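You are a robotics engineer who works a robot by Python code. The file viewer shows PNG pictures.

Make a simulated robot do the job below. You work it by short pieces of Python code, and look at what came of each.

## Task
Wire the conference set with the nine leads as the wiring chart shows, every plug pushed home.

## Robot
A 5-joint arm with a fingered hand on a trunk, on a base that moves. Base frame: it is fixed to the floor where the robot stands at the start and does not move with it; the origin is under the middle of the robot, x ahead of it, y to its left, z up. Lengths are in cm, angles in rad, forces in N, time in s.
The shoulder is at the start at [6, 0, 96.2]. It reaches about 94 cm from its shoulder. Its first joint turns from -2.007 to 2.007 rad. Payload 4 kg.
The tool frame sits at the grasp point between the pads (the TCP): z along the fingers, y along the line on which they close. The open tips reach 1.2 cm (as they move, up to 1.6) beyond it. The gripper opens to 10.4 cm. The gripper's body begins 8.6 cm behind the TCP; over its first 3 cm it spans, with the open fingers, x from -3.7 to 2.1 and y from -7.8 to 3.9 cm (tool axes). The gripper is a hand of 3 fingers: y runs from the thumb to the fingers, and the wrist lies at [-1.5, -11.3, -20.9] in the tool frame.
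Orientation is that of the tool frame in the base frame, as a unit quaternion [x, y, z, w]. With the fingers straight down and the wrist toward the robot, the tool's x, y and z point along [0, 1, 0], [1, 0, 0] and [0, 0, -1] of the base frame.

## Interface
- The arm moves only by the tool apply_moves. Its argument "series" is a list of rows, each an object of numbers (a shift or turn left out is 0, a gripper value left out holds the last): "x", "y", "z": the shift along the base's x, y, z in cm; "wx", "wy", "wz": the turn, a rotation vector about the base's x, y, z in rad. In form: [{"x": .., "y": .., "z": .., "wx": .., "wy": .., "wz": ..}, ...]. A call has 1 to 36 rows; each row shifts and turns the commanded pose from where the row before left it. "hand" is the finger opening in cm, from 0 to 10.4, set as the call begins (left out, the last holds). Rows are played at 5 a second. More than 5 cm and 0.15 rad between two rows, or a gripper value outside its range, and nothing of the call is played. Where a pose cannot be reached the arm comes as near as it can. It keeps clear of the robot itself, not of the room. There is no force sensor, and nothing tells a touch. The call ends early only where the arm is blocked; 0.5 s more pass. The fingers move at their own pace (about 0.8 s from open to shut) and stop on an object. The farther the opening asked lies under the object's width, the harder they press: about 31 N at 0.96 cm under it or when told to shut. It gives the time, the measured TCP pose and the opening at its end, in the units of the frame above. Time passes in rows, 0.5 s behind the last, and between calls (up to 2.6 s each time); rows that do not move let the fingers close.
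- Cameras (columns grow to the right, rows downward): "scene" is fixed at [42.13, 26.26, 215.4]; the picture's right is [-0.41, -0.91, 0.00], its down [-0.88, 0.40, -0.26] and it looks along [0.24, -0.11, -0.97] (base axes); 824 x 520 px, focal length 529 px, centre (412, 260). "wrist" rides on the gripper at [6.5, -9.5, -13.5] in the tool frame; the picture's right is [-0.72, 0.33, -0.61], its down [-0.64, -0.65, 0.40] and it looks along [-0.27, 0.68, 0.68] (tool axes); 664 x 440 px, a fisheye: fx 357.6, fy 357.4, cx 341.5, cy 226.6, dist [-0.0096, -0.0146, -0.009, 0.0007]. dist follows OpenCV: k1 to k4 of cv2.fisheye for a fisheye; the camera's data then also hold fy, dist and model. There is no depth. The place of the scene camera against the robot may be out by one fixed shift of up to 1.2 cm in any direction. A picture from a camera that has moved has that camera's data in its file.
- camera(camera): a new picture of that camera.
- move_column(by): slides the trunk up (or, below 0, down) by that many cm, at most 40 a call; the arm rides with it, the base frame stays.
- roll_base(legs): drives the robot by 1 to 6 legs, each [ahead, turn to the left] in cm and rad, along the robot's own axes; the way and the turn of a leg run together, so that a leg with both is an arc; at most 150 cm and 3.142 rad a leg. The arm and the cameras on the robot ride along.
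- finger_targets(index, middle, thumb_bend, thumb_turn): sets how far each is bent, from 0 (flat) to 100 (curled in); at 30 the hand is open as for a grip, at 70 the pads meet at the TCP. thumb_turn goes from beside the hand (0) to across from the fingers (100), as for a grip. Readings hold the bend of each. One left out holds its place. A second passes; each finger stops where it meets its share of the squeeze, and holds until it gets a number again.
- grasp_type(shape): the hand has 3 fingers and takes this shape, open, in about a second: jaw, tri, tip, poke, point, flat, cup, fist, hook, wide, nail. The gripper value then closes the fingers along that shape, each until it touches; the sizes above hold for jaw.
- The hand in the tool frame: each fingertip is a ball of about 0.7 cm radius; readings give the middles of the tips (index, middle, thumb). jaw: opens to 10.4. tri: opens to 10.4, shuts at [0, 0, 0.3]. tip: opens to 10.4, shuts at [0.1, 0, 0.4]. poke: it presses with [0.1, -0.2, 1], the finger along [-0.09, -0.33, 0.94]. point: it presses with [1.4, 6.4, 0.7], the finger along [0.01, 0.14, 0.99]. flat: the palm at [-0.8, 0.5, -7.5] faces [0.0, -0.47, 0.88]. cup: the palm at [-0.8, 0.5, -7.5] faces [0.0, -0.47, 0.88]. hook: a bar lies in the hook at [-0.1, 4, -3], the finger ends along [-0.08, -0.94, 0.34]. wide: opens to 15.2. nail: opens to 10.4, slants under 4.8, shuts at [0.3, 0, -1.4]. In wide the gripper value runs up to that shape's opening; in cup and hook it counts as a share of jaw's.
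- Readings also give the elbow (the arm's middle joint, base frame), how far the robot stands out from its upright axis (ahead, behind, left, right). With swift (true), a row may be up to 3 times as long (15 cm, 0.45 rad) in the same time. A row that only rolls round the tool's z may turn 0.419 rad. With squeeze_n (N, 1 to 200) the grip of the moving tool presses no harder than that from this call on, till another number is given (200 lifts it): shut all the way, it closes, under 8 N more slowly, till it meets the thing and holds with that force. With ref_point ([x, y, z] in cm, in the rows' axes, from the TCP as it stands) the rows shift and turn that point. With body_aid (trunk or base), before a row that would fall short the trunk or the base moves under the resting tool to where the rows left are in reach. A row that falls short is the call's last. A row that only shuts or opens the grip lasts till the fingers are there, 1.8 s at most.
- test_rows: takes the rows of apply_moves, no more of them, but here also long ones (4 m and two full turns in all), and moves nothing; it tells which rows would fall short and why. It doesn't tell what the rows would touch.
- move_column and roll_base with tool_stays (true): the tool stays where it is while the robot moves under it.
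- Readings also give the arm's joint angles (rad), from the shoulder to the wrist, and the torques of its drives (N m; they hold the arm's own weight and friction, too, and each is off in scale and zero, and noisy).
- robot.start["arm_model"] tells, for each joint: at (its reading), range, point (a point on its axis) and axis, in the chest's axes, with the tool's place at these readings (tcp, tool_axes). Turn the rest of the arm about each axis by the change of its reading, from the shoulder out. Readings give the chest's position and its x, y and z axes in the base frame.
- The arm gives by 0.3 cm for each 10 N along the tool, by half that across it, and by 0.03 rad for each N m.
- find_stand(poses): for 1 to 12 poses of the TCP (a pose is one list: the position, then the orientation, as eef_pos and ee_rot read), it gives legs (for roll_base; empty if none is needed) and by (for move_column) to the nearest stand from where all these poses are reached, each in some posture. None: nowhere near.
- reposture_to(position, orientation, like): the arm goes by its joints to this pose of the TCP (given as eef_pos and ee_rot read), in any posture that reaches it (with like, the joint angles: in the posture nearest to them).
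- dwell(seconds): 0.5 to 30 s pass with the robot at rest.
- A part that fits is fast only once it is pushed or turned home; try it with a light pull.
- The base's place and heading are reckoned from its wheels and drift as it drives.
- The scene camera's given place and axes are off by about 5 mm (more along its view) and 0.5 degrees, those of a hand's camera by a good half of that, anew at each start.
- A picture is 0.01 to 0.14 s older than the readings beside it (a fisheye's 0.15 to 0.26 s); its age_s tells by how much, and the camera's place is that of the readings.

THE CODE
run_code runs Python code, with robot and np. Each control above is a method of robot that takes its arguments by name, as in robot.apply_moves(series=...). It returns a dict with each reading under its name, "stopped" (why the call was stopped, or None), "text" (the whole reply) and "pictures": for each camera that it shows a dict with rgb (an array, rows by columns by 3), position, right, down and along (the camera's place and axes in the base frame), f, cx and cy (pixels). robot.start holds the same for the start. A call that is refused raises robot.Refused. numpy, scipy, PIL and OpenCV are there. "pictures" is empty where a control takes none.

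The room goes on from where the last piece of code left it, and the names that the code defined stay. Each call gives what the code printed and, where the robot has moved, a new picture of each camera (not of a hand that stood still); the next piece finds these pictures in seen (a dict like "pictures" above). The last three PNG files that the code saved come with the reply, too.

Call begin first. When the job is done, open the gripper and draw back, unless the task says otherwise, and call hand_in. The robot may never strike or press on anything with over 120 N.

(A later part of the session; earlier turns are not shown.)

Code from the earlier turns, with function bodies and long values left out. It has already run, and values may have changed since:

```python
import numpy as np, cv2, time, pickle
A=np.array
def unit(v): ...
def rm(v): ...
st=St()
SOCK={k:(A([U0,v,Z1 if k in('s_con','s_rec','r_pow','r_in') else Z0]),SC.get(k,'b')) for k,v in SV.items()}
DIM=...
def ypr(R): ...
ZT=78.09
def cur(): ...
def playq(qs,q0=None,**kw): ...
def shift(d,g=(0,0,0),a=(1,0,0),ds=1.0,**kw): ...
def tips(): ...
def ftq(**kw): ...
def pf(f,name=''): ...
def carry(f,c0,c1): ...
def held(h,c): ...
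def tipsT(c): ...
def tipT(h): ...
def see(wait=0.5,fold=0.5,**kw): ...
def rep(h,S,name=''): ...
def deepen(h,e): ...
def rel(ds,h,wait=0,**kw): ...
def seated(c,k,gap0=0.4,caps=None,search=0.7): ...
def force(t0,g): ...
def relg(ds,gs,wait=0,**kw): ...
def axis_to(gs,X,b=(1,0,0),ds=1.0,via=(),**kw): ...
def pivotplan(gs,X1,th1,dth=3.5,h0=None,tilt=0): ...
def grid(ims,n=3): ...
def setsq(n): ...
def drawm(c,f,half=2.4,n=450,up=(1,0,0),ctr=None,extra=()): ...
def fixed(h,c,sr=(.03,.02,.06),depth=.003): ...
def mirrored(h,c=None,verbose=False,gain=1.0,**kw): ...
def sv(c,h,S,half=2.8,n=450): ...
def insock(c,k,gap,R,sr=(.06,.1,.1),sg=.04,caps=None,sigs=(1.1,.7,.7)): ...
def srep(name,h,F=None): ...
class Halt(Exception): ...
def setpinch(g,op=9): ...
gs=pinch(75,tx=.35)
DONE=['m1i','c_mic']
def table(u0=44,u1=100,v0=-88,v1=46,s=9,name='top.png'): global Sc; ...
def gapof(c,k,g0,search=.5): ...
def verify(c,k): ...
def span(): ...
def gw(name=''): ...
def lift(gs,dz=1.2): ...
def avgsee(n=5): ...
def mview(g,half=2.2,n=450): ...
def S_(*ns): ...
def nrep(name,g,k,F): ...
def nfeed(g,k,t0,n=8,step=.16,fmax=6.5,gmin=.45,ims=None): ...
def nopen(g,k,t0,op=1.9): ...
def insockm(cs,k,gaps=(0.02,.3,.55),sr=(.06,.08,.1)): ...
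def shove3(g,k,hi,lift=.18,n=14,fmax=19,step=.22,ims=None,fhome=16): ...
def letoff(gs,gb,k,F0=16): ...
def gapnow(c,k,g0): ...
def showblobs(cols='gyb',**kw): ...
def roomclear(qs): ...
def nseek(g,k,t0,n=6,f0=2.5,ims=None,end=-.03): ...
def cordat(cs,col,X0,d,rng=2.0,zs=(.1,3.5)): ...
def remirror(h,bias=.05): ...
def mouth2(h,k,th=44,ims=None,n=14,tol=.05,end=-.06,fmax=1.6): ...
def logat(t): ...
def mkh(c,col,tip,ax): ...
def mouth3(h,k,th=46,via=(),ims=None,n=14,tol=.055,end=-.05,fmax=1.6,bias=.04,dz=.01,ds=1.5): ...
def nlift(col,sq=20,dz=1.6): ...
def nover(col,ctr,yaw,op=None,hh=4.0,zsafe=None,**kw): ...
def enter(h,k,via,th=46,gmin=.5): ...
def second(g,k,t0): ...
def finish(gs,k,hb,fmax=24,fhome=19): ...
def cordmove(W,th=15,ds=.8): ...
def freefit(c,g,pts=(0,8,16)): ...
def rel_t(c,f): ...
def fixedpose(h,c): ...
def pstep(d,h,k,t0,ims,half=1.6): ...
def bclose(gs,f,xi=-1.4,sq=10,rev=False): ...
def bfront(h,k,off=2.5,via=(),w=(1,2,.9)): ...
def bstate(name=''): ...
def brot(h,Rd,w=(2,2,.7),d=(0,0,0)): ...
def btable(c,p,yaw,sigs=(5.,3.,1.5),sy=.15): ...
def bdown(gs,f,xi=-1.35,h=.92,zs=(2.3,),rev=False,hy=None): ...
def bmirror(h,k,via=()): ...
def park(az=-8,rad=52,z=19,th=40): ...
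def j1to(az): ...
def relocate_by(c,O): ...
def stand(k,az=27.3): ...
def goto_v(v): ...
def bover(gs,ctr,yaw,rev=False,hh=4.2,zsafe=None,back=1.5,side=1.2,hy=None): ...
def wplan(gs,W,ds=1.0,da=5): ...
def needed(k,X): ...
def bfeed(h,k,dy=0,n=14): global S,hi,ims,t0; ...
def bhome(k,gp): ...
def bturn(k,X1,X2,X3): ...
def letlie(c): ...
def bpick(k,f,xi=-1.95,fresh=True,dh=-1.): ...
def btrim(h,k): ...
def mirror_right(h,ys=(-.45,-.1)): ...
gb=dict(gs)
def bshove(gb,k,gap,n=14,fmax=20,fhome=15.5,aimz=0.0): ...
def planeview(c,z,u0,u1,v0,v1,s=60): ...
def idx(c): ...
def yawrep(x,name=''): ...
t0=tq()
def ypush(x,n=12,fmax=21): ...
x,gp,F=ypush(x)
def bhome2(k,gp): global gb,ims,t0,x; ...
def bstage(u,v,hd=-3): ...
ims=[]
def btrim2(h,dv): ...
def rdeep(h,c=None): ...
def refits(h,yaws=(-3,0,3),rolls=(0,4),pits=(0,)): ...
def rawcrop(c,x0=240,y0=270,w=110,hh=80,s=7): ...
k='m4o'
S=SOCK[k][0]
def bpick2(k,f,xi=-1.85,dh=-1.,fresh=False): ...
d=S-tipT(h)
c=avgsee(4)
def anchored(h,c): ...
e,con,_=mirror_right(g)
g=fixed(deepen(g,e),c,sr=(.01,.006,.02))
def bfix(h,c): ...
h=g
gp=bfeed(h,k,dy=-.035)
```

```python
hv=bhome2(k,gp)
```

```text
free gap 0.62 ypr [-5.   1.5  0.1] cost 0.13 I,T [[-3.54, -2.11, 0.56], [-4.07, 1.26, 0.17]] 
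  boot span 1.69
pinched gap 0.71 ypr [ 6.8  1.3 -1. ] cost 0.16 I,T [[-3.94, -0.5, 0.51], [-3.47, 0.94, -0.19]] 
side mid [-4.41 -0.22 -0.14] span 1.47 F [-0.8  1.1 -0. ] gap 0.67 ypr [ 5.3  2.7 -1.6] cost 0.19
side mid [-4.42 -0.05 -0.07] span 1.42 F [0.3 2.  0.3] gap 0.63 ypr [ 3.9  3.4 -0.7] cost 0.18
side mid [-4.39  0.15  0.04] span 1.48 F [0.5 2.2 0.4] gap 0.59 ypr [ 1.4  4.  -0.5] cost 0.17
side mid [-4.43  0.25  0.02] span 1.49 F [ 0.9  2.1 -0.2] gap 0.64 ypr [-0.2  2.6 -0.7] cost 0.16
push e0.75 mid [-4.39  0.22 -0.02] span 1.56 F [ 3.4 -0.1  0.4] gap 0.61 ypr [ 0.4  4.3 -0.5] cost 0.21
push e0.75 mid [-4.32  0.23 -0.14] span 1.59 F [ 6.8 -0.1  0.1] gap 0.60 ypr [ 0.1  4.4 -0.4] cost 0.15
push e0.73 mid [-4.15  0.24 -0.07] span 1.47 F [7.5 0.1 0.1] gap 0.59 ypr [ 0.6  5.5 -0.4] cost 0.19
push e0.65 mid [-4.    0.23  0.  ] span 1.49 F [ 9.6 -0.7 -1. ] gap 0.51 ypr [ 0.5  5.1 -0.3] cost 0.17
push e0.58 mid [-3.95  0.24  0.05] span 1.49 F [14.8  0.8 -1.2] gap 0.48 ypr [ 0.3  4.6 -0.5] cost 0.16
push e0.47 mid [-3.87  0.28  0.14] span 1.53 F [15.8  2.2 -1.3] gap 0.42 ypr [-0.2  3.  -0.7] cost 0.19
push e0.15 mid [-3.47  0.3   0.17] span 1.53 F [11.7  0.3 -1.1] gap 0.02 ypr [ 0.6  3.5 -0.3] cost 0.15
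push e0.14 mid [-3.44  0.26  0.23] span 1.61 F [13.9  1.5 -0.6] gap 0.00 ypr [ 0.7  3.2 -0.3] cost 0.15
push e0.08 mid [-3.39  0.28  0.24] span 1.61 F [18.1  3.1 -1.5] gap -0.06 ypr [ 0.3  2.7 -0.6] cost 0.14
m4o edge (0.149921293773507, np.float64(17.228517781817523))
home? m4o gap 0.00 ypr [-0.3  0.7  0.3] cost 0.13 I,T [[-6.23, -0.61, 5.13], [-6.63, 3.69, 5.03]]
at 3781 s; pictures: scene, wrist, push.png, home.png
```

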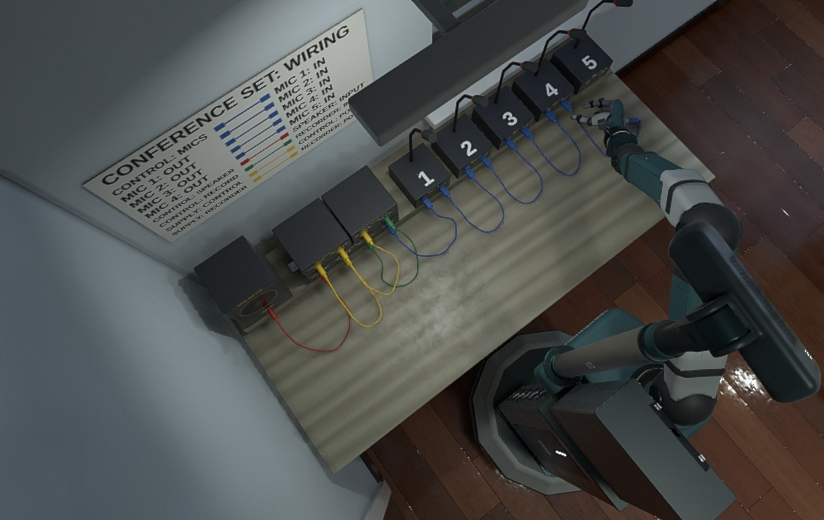

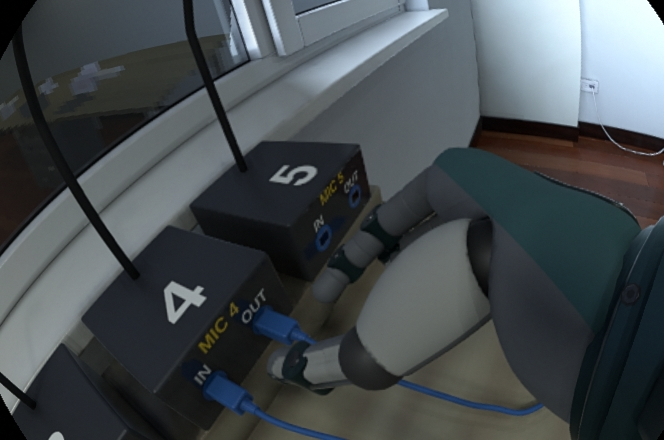

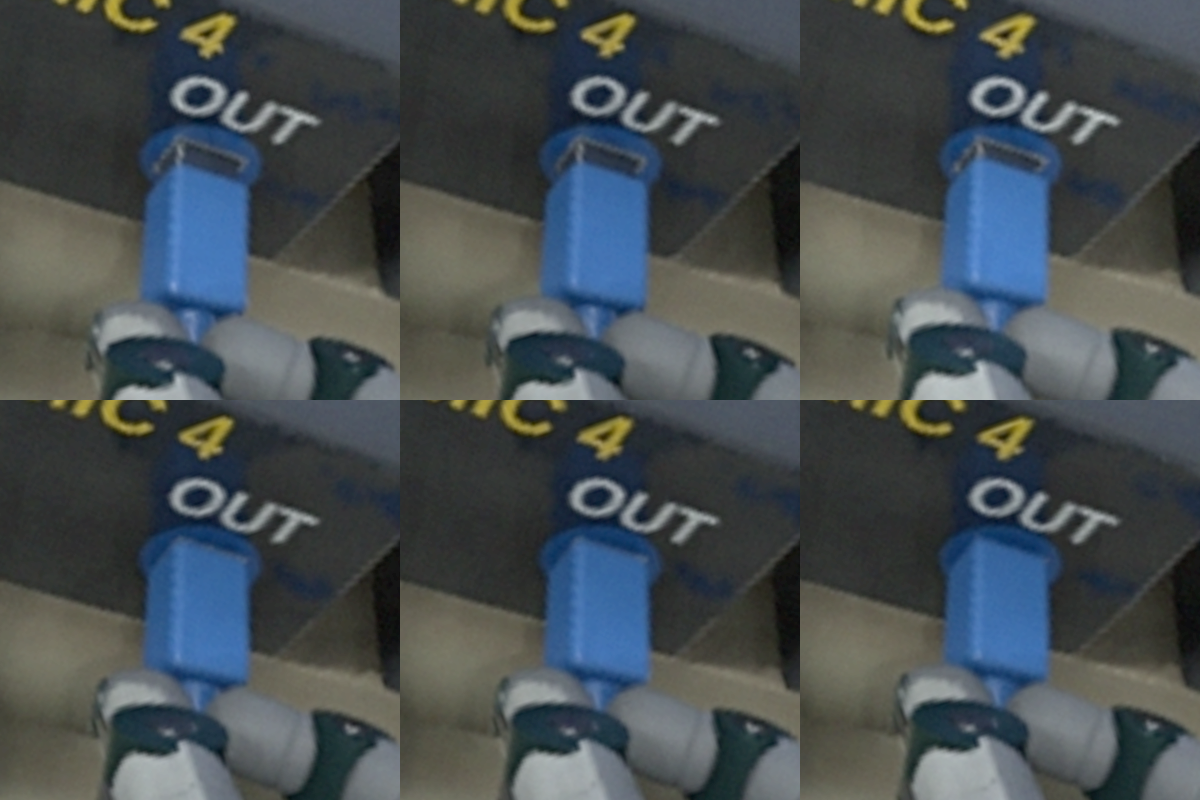

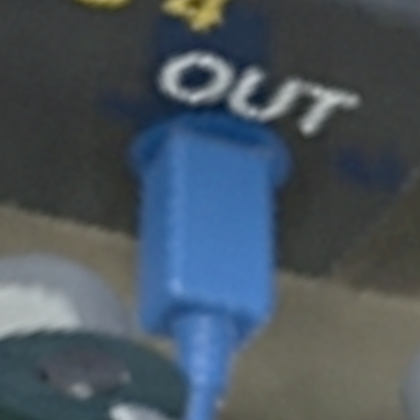

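```python
c=avgsee(4)
for kk in ('m4i','m4o'): print(kk,np.round(seated(c,kk,.05,search=.3),2)); srep(kk,insock(c,kk,0.02,np.eye(3),sr=(.02,.02,.05)))
S_('axis_to','reflank')
def reboot(k,gap=.05,dz=.08):
    global gb,t0,ims,x,S
    S,col=SOCK[k]; L=DIM[col]['Lb']; g=dict(gs); setsq(200); ftq(index=gs['i'],middle=100,thumb_turn=gs['turn'],thumb_bend=gs['tb']-7); T=tips(); g['g']=(T[0]+T[2])/2
    axis_to(g,S-A([gap+L+1.9,0,-2.]),ds=.8); axis_to(g,S-A([gap+L+1.4,0,-.1]),ds=.6); c=see()
    rear=S-A([gap+L,0,0]); y=c['R']@g['y']; y[0]=0; y=unit(y); n=np.cross(y,[1.,0,0]); n*=np.sign(n[2]); I=tipsT(c)[0]; d=rear+A([-1.05,0,0])+n*dz+y*.85-I; relg([d*A([1,.5,.5]),d*A([0,.5,.5])],g)
    c=see(); t0=tq(); ftq(thumb_bend=gs['tb']+3); setsq(10); ftq(thumb_bend=70); T=tips(); g['g']=(T[0]+T[2])/2; gb=g; ims=[]
    x=dict(gap=gap-.1,R=np.eye(3)); c,x=yawrep(x,'pinched'); return x
x=reboot(k,.1); grid(ims,1).save('a.png')
```

```text
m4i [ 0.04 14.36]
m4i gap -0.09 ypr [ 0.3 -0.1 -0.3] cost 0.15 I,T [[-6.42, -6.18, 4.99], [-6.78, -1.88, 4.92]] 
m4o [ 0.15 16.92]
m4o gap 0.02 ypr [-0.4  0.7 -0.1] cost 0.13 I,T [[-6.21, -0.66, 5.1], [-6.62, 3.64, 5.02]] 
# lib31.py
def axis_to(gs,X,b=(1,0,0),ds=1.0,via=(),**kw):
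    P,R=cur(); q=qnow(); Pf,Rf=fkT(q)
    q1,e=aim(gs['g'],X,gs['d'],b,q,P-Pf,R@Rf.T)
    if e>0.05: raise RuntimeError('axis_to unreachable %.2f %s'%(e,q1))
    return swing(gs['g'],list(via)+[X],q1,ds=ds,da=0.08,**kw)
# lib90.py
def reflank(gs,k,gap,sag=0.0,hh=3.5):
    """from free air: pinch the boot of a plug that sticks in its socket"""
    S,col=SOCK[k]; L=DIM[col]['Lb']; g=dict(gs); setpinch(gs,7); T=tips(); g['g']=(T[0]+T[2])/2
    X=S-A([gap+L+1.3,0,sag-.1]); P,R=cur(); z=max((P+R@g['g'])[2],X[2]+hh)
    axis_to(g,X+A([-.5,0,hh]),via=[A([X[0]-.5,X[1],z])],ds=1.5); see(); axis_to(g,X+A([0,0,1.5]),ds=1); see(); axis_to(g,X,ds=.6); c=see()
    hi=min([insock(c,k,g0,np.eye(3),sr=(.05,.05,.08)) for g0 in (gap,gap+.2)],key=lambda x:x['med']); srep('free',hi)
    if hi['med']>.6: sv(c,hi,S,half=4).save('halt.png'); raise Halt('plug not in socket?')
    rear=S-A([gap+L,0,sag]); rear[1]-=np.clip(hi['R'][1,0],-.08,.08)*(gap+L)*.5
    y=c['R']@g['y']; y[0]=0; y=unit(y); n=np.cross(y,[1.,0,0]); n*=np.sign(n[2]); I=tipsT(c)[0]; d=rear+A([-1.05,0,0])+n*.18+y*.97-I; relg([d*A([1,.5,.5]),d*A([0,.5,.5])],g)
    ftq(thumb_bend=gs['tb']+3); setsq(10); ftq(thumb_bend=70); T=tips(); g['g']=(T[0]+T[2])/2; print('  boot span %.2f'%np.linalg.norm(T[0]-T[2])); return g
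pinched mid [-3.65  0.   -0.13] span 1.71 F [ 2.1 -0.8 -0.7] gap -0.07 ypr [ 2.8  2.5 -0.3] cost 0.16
at 3790 s; pictures: scene, wrist, a.png
```

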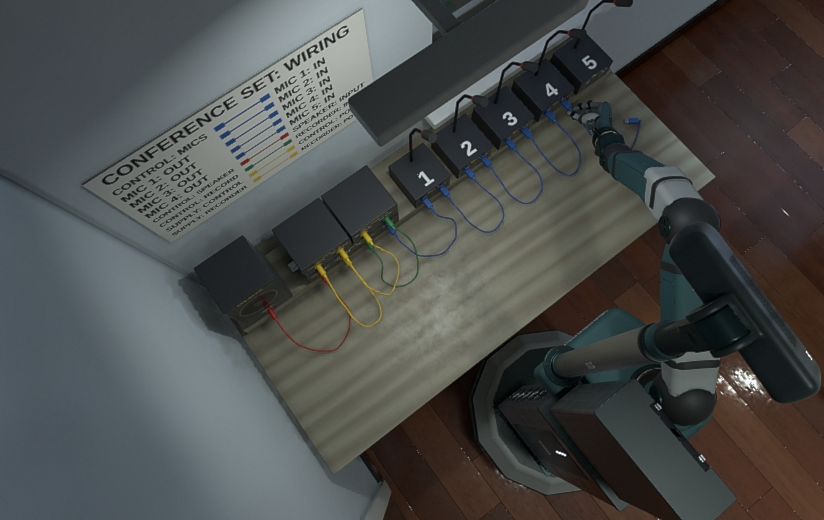

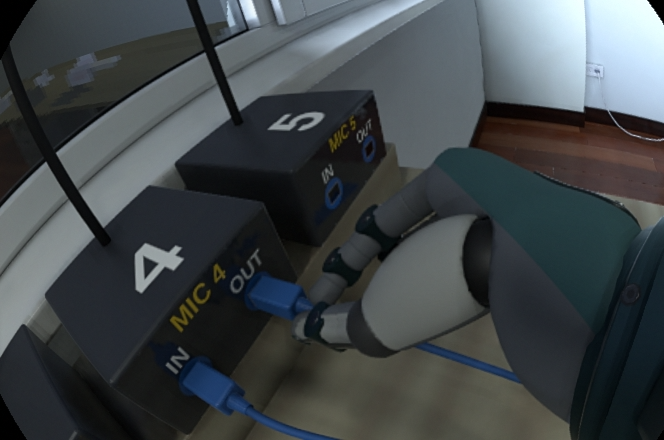

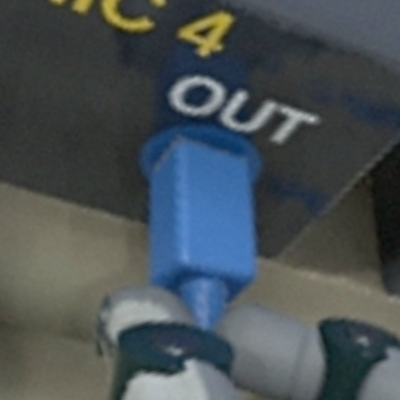

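```python
def firm(x,fmax=21,n=10):
    F=np.zeros(3)
    for j in range(n):
        yw=ypr(x['R'])[0]; relg([[.2 if F[0]<12 else .12,np.clip(yw*.04,-.06,.12) if F[0]<8 else np.clip(-(F[1]-.15*F[0])*.015,-.04,.04),np.clip(-F[2]*.03,-.04,.08)]],gb)
        c=see(); gp=gapof(c,k,.08,.3); c,x=yawrep(x,'push e%.2f'%gp); F=force(t0,gb['g'])
        if F[0]>fmax: break
    return x,F
def letgo2(F):
    relg([[-max(F[0]-7,0)*.03,0,0]],gb); c=see(); print('eased',np.round(force(t0,gb['g']),1),'e %.2f'%gapof(c,k,.05,.3))
    g=gb; setsq(200); ftq(thumb_bend=g['tb']-9); y=cur()[1]@g['y']; n=-(cur()[1]@g['z']); n[0]=0; n=unit(n+A([0,0,.5]))
    relg([y*A([0,.4,.4])+A([-.5,0,0]),A([-.3,0,0])+n*1.0]+[A([-1.25,0,0])+n*2]*2,g); c=avgsee(4); print(k,'edge',np.round(seated(c,k,.05,search=.3),2)); return verify(c,k)
ims=[]; x,F=firm(x); grid(ims[-6:],3).save('push.png'); hv=letgo2(F)
```

```text
push e0.13 mid [-3.56  0.13 -0.17] span 1.45 F [ 5.8  0.7 -0.4] gap -0.05 ypr [ 1.   2.7 -1.2] cost 0.16
push e0.12 mid [-3.48  0.21 -0.18] span 1.59 F [ 8.5  1.5 -0.3] gap -0.08 ypr [ 1.2  3.4 -1. ] cost 0.16
push e0.08 mid [-3.39  0.08 -0.09] span 1.80 F [11.8  1.6 -0.3] gap -0.09 ypr [ 1.8  2.8 -1.4] cost 0.24
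push e0.03 mid [-3.39  0.07  0.01] span 1.62 F [15.4  2.6 -0.3] gap -0.08 ypr [ 1.8  2.9 -1.4] cost 0.16
push e0.10 mid [-3.37  0.07 -0.01] span 1.62 F [16.5  2.8 -0.5] gap -0.09 ypr [ 1.7  2.9 -1.5] cost 0.18
push e0.03 mid [-3.36  0.07 -0.  ] span 1.62 F [19.2  4.3 -0.3] gap -0.04 ypr [ 1.4  2.2 -1.7] cost 0.17
push e0.03 mid [-3.34  0.06  0.03] span 1.64 F [21.7  4.6 -0.3] gap -0.12 ypr [ 2.2  4.  -1.8] cost 0.16
eased [14.2  1.9 -0.6] e 0.03
m4o edge [ 0.03 12.13]
home? m4o gap -0.10 ypr [ 0.4 -0.3 -0.1] cost 0.11 I,T [[-6.22, -0.89, 5.34], [-6.48, 2.95, 4.78]]
at 3805 s; pictures: scene, wrist, push.png, home.png
```

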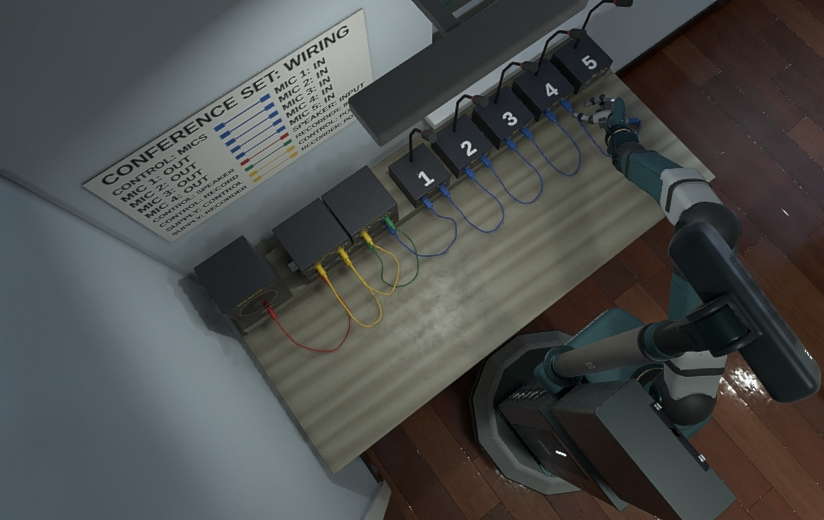

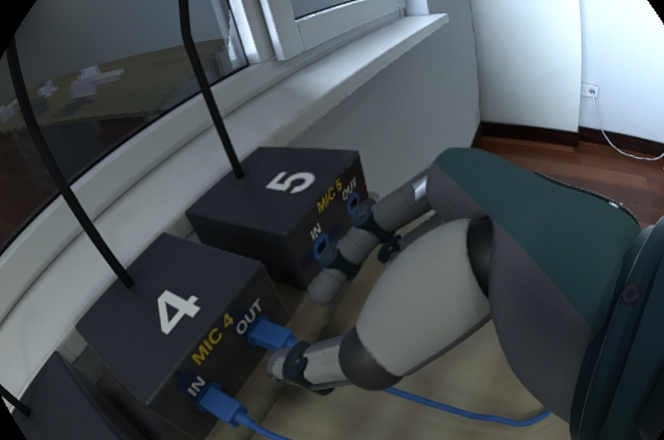

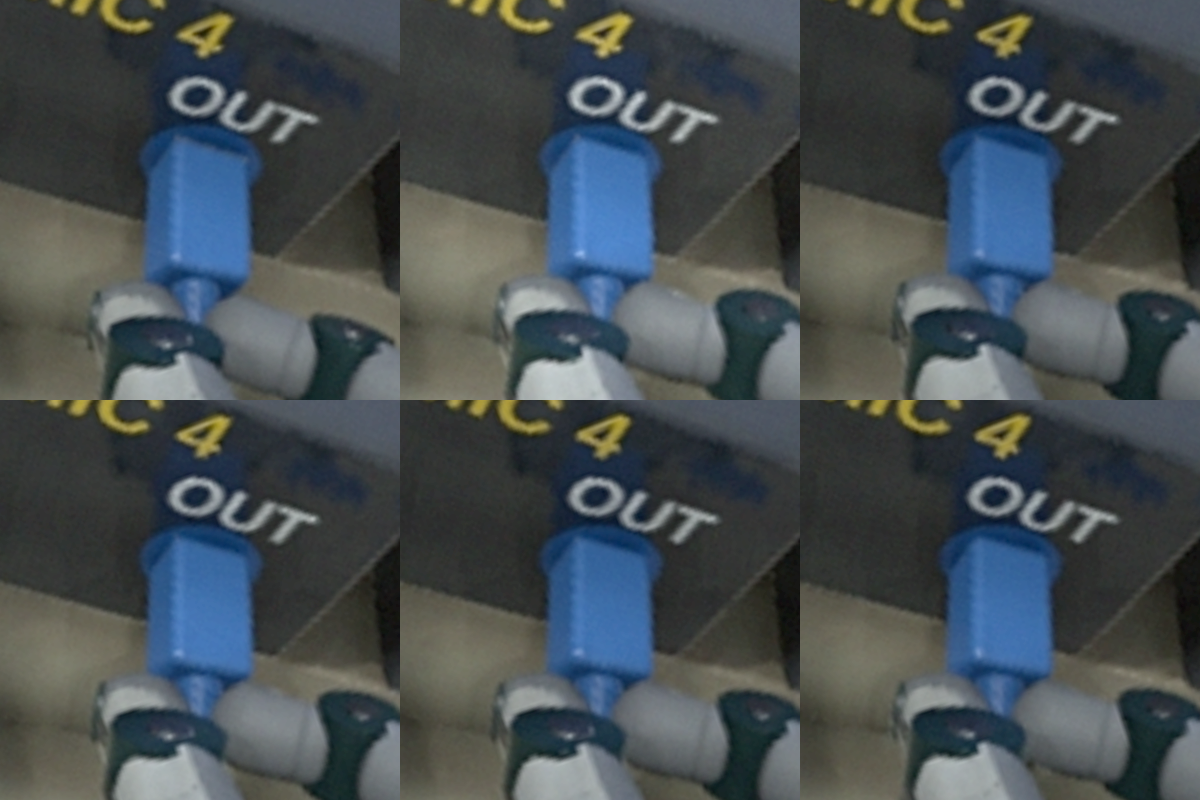

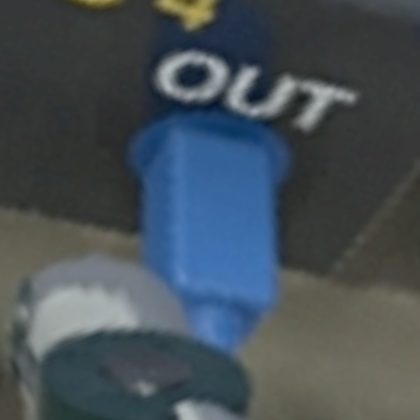

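```python
DONE.append(k); park(az=-15); table(46,92,-88,-14,s=14); k='m5i'; S=SOCK[k][0]; print(S)
```

```text
rows 10 zmin 89.2 umax 79.9 vmax -34.3 14.6
[ 87.5   -71.708  85.4  ]
at 3808 s; pictures: scene, wrist, top.png
```

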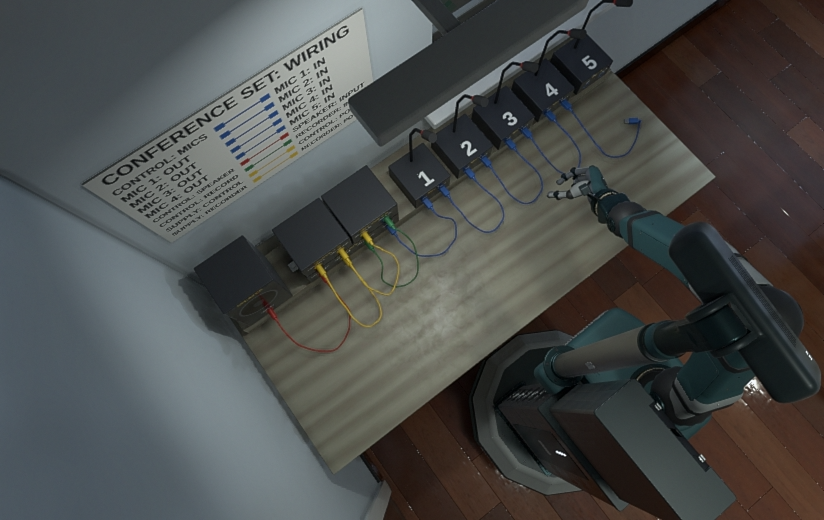

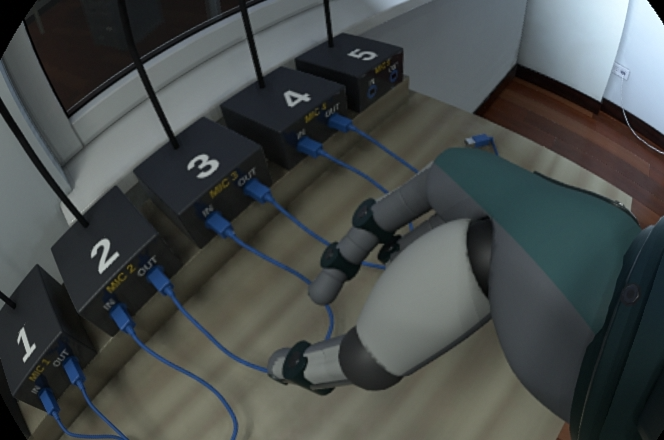

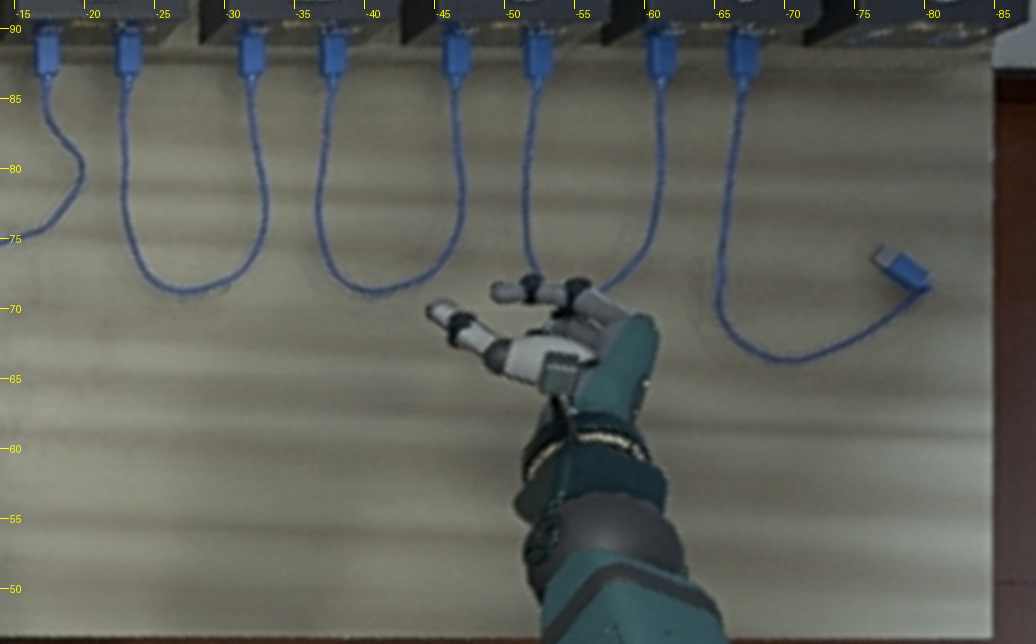

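```python
park(az=-2); c=stand(k,az=29.5); setpinch(gs,9); f=bover(gs,[72.5,-78.7],55,zsafe=ZT+10); drawm(f['c'],f).save('fit.png')
```

```text
rows 4 zmin 94.3 umax 72.2 vmax -24.1 18.7
relocate 3 rings: shift [0.033 0.181] turn deg -0.09 dz 0.07 rms 0.06
relocate 4 rings: shift [-0.017  0.17 ] turn deg -0.15 dz 0.10 rms 0.08
base [ 18.2 -27.2] -86.6 J1 [ 18.2 -33.3 106. ]
over: q [-0.793  1.141  0.874  0.705 -0.077] lean -2.8 mismatch 0.0
 front [ 73.503 -78.004  78.694] ypr [55.3 -0.  -0.1] n 2387 cost 0.14 sd [0.007 0.006 0.002] [0.2 0.2 0.3]
at 3819 s; pictures: scene, wrist, fit.png
```

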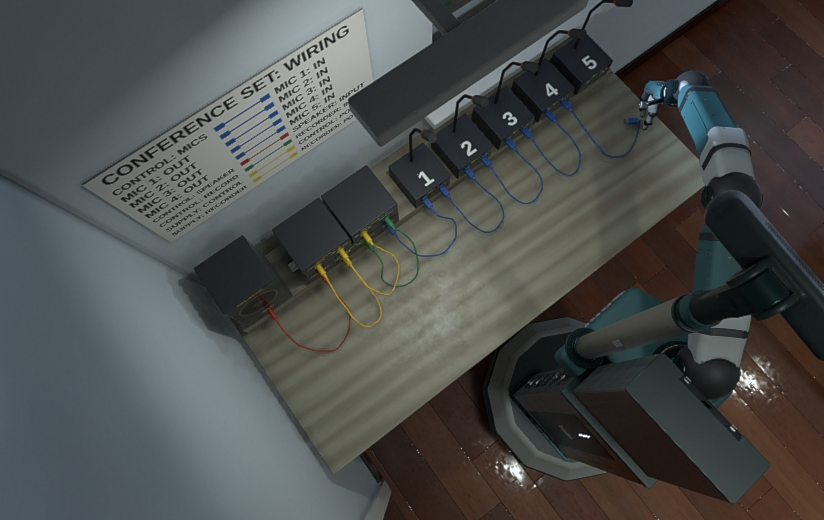

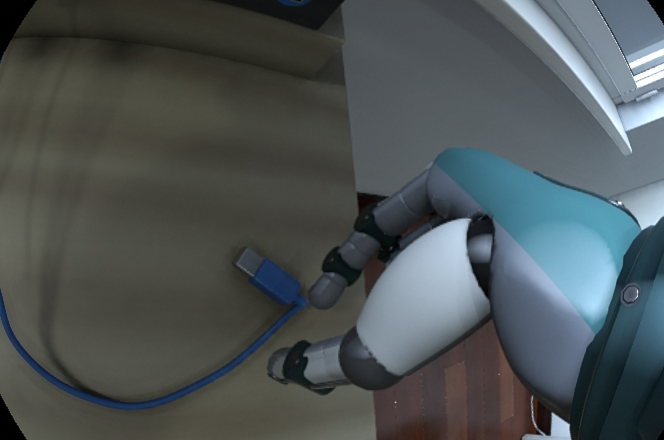

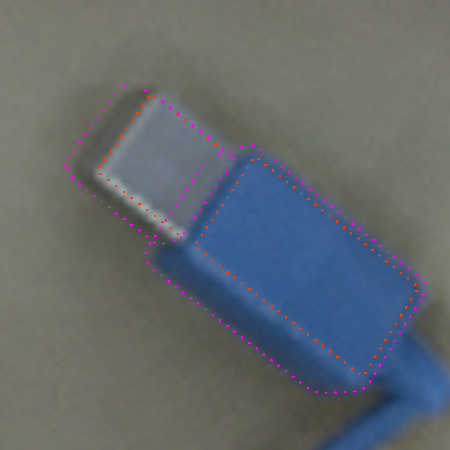

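```python
f=bdown(gs,f,xi=-1.1,h=.93); h=bclose(gs,f,xi=-1.1); lift(gs,.3)
playq(pivotplan(gs,A([75,-77.5,ZT+1.05]),22)); c=see(); gw('half')
if span()<1.9: raise Halt('lost')
playq(pivotplan(gs,A([78,-74.5,ZT+1.0]),42)); playq(pivotplan(gs,A([80.6,-73.3,ZT+1.0]),46)); c=see(); gw('staged'); f=letlie(c)
```

```text
down: yaw 54.8 mismatch -0.9 lean -2.3 I,T [[-1.18, -1.59, 0.28], [-1.16, 2.14, 0.54]] F [ 0.7 -0.4 -0.6] cost 0.25
closed width 1.0 bend [74.0, 100.0, 61.0, 100.0] [ 0.52 -0.13 -0.24] [ 0.12 -2.47  0.36] span 2.45
  held: tip [ 2.639 -1.529  0.157] axis [ 0.983 -0.178 -0.036] theta -8.2 side 18.5 ypr [61.6  2.9 -4.9] cost 0.25 I,M,T [[-1.01, -1.1, 0.15], [-2.13, -2.03, 5.8], [-1.01, 1.34, 0.31]]
lifted width 1.0 bend [74.0, 100.0, 61.0, 100.0] [ 0.39  0.02 -0.26] [ 0.13 -2.45  0.41] span 2.57
half width 1.0 bend [74.0, 100.0, 61.0, 100.0] [ 0.39  0.02 -0.26] [ 0.13 -2.45  0.41] span 2.57
staged width 0.56 bend [74.0, 100.0, 62.0, 98.0] [ 0.46 -0.04 -0.28] [ 0.49 -1.98  0.34] span 2.04
 front [ 81.786 -73.13   78.694] ypr [-4.7  0.1 -0.2] n 2170 cost 0.43 sd [0.009 0.007 0.002] [0.2 0.2 0.3]
at 3839 s; pictures: scene, wrist, fit.png, top.png
```

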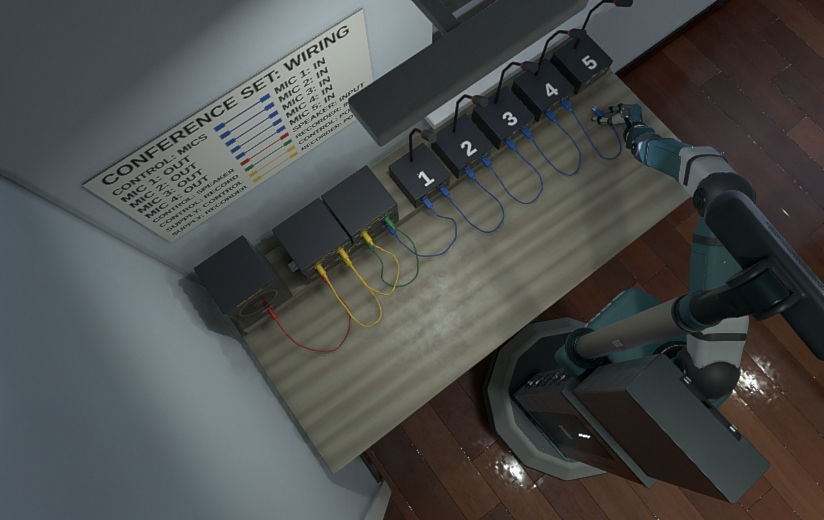

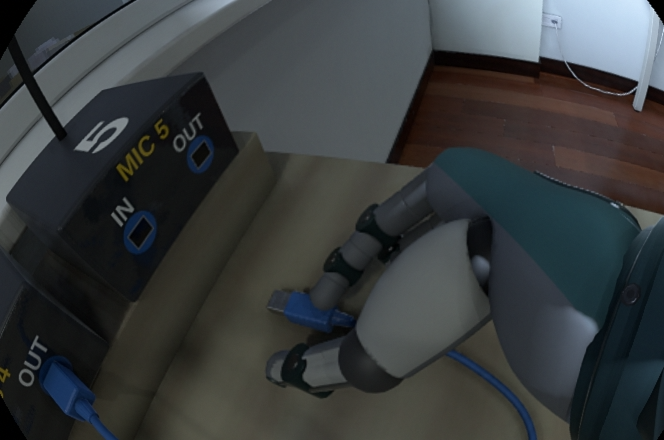

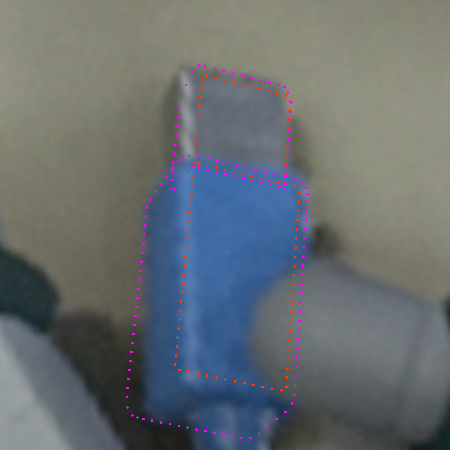

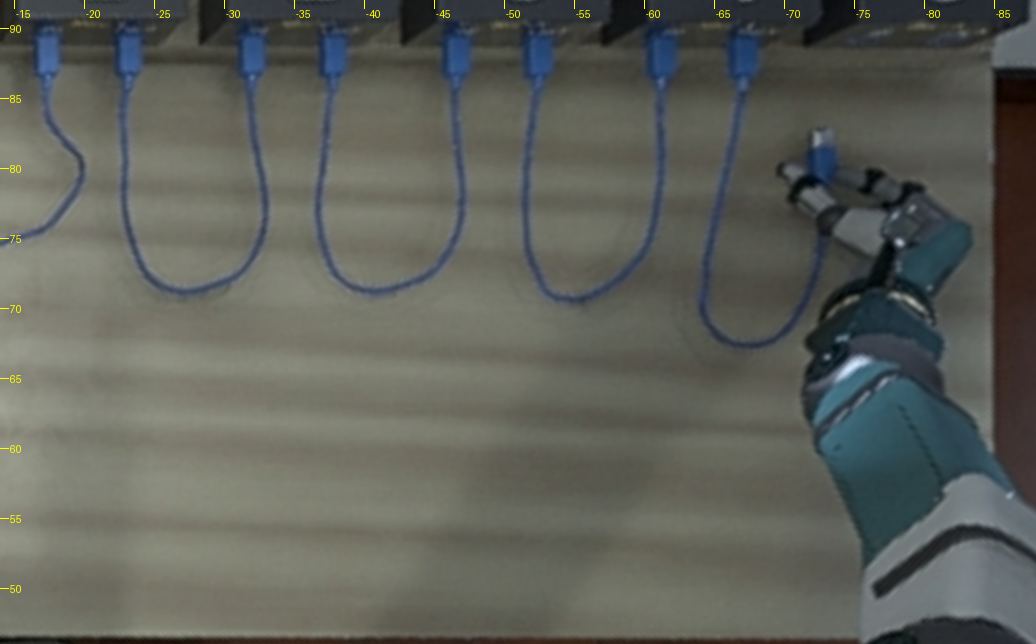

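```python
shift([-1.2,-.5,.4],g=gs['g'],a=gs['y']); c=see(); f=btable(c,f['p'],-1,sigs=(5.,3.,1.5),sy=.25); f['c']=c; pf(f); drawm(c,f).save('fit.png')
```

```text
front [ 81.819 -73.071  78.694] ypr [ 2.1  0.  -0. ] n 2183 cost 0.16 sd [0.009 0.007 0.002] [0.2 0.2 0.3]
at 3840 s; pictures: scene, wrist, fit.png
```

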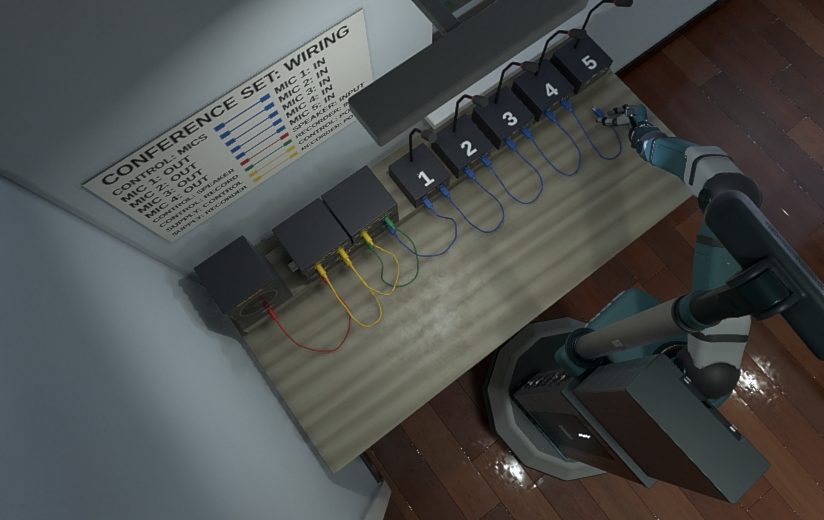

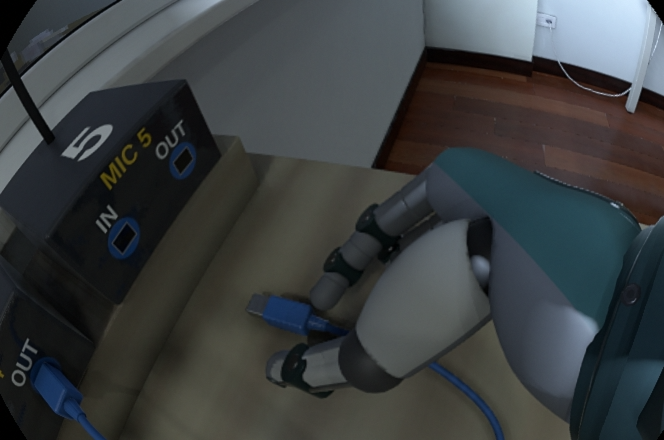

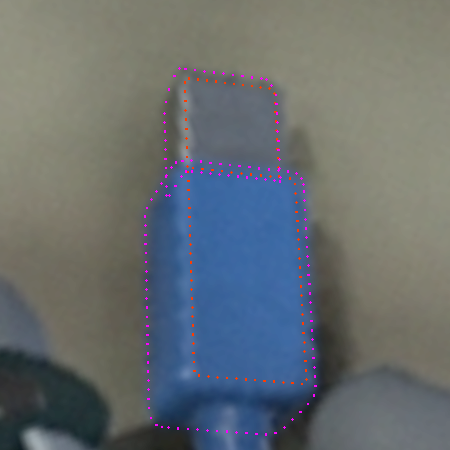

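```python
h=bpick2(k,f,xi=-1.9,dh=-1.)
```

```text
hand heading -3.7, plug 2.1
down: yaw 0.6 mismatch -4.2 lean 42.0 I,T [[-2.09, -1.61, 0.41], [-1.86, 2.28, 0.53]] F [ 0.6 -0.4 -0.5] cost 0.23
closed width 1.24 bend [75.0, 100.0, 61.0, 99.0] [ 0.41 -0.19 -0.31] [ 0.39 -2.9   0.45] span 2.81
  held: tip [ 2.4   -0.902  2.477] axis [0.666 0.159 0.729] theta 46.5 side 20.8 ypr [-4.6 -4.9 -3.6] cost 0.19 I,M,T [[-1.94, -1.31, 0.1], [-6.96, -2.21, 2.71], [-1.83, 1.5, 0.26]]
up width 1.0 bend [74.0, 100.0, 68.0, 98.0] [ 0.43 -0.12 -0.17] [ 0.33 -2.47  0.5 ] span 2.45
  held: tip [ 2.31  -0.733  2.423] axis [0.645 0.194 0.739] theta 50.5 side 23.6 ypr [-6.4 -6.5  2.3] cost 0.24 I,M,T [[-1.7, -1.25, 0.12], [-6.91, -1.99, 2.77], [-1.73, 1.19, -0.07]]
at the socket [-3.5 -0.2 -1.6] ((5.49, 'm4o'), 'panel 3.43')
at 3852 s; pictures: scene, wrist, fit.png
```

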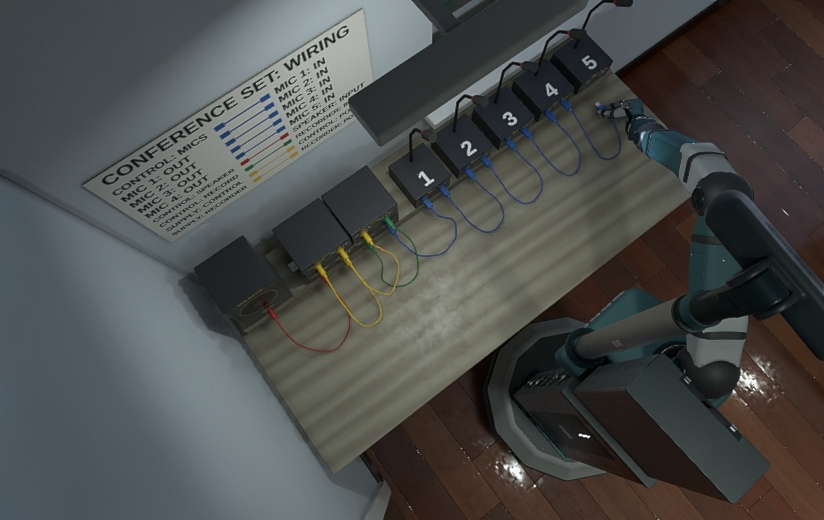

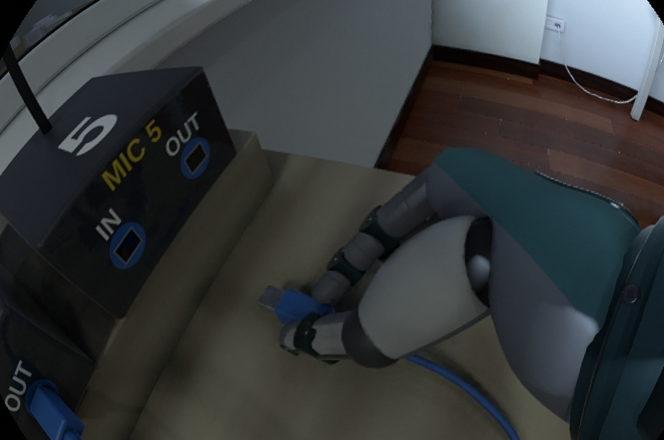

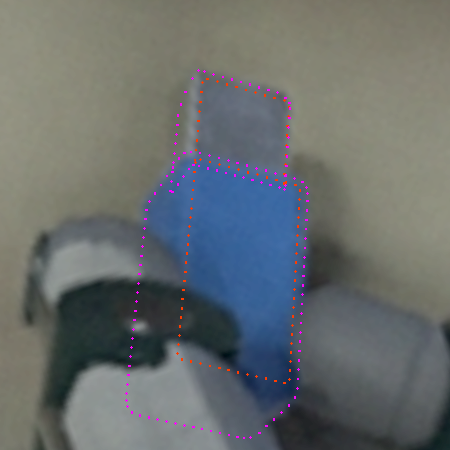

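```python
h=btrim2(h,-5.); h=bmirror(h,k,via=[(82.5,S[1]-1,84)]); print(mirror_right(h)[:2]); c=h['c']; print('by lifted fit',np.round(ypr(c['R']@st.h['Rh']),1))
```

```text
relocate 2 rings: shift [-0.182 -0.258] turn deg 0.22 dz -0.00 rms 0.00
relocate 2 rings: shift [0.077 0.104] turn deg -0.12 dz -0.01 rms 0.00
base [ 18.1 -32.6] -90.2 J1 [ 18.  -38.5 106.2]
 width 1.0 bend [74.0, 100.0, 68.0, 98.0] [ 0.43 -0.12 -0.17] [ 0.33 -2.47  0.5 ] span 2.45
  held: tip [ 2.325 -0.818  2.431] axis [0.656 0.162 0.737] theta 48.4 side 23.4 ypr [-8.  -5.5  3.3] cost 0.28 I,M,T [[-1.74, -1.25, 0.1], [-6.93, -1.94, 2.78], [-1.69, 1.2, 0.0]]
trimmed [-0.4 -0.  -0.2]
[-1.  -0.1 -0.5] rows 9 zmin 79.7 umax 83.2 vmax -62.2 8.6 ((6.4, 'm4o'), 'panel 5.40')
 width 1.0 bend [74.0, 100.0, 68.0, 98.0] [ 0.43 -0.12 -0.17] [ 0.33 -2.47  0.5 ] span 2.45
 tip-socket [-2.54 -0.03 -0.09] ypr [-3.6 -1.  -2. ] tipH [ 2.29 -0.71  2.38] cost 0.21 tq [  0.92 -14.22  -4.43  -1.29] rings 2
   mirror e 0.27 contrast 9 text -0 at z 87.82 [ 9  8  7  7  8 12 14 15 15 14 13 12 10  6  5  4  4  5  4  4  4]
 tip-socket [-0.81 -0.11 -0.14] ypr [-3.1  0.7 -1.2] tipH [ 2.25 -0.59  2.6 ] cost 0.21 tq [  0.72 -14.72  -4.66  -1.3 ] rings 2
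   mirror e -0.07 contrast 9 text -1 at z 87.92 [ 7  7  9 13 14 15 15 14 13 10  7  5  4  4  4  4  4  4  4  4  4]
 tip-socket [-0.69  0.03  0.09] ypr [-2.7  2.6 -1. ] tipH [ 2.33 -0.64  2.53] cost 0.22 tq [  0.82 -14.6   -4.62  -1.31] rings 2
(-0.0910643941927423, np.float64(5.641671931678321))
by lifted fit [-2.6 -0.   2.2]
at 3862 s; pictures: scene, wrist, fit.png
```

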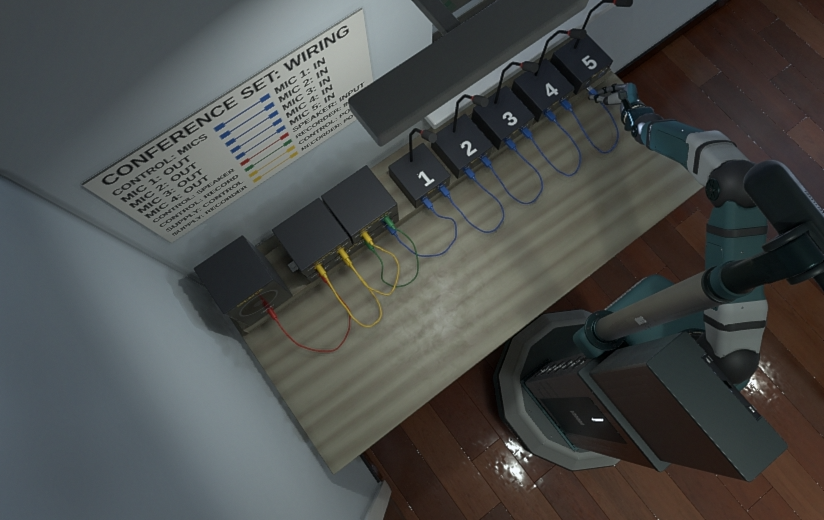

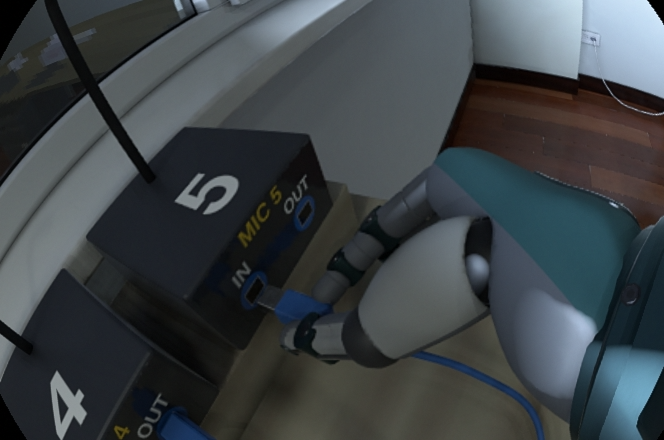

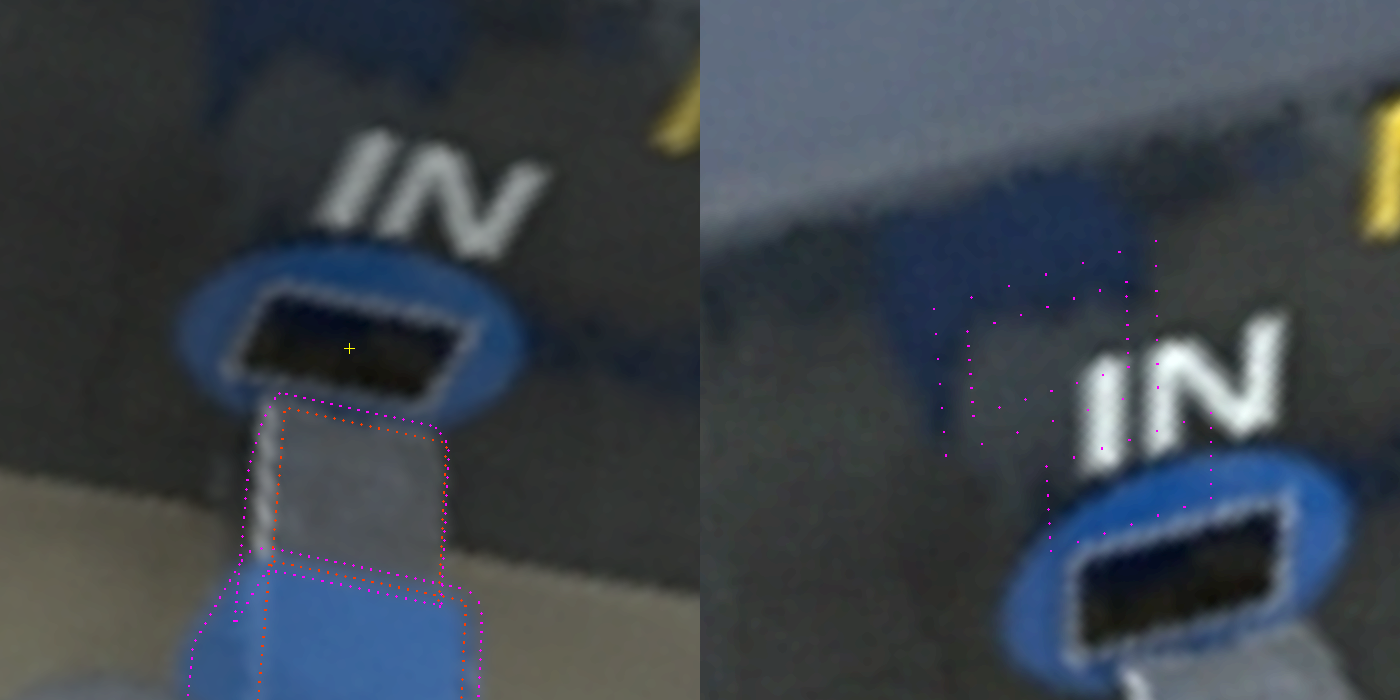

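```python
brot(h,rm([np.radians(-3),0,np.radians(2)]),d=(-.15,0,-.03)); c=avgsee(4); g=anchored(h,c); rep(g,S); g=mirrored(g,None,True,sr=(.01,.006,.02)); rep(g,S); print(mirror_right(g)[:2],np.round(ypr(c['R']@st.h['Rh']),1)); g['tx']=gs['tx']
grid([sv(c,g,S,half=2.2,n=700),mview(g,2.2,700)],2).save('fit.png')
```

```text
turn [-3.   0.   1.7]
 tip-socket [-0.95  0.07 -0.02] ypr [-1.4  0.4 -1.1] tipH [ 2.25 -0.64  2.56] cost 0.20 tq [  0.76 -14.55  -4.73  -1.29] rings 2
   mirror e 0.03 contrast 9 text -1 at z 87.96 [ 8  8  8  9 14 15 16 15 14 12 10  7  5  4  4  4  4  4  4  4  4]
 tip-socket [-0.93  0.06 -0.04] ypr [-1.3  0.5 -1.3] tipH [ 2.25 -0.63  2.58] cost 0.20 tq [  0.76 -14.55  -4.73  -1.29] rings 2
(-0.10177110420748128, np.float64(7.220965213920085)) [-1.   0.2 -0.8]
at 3863 s; pictures: scene, wrist, fit.png
```

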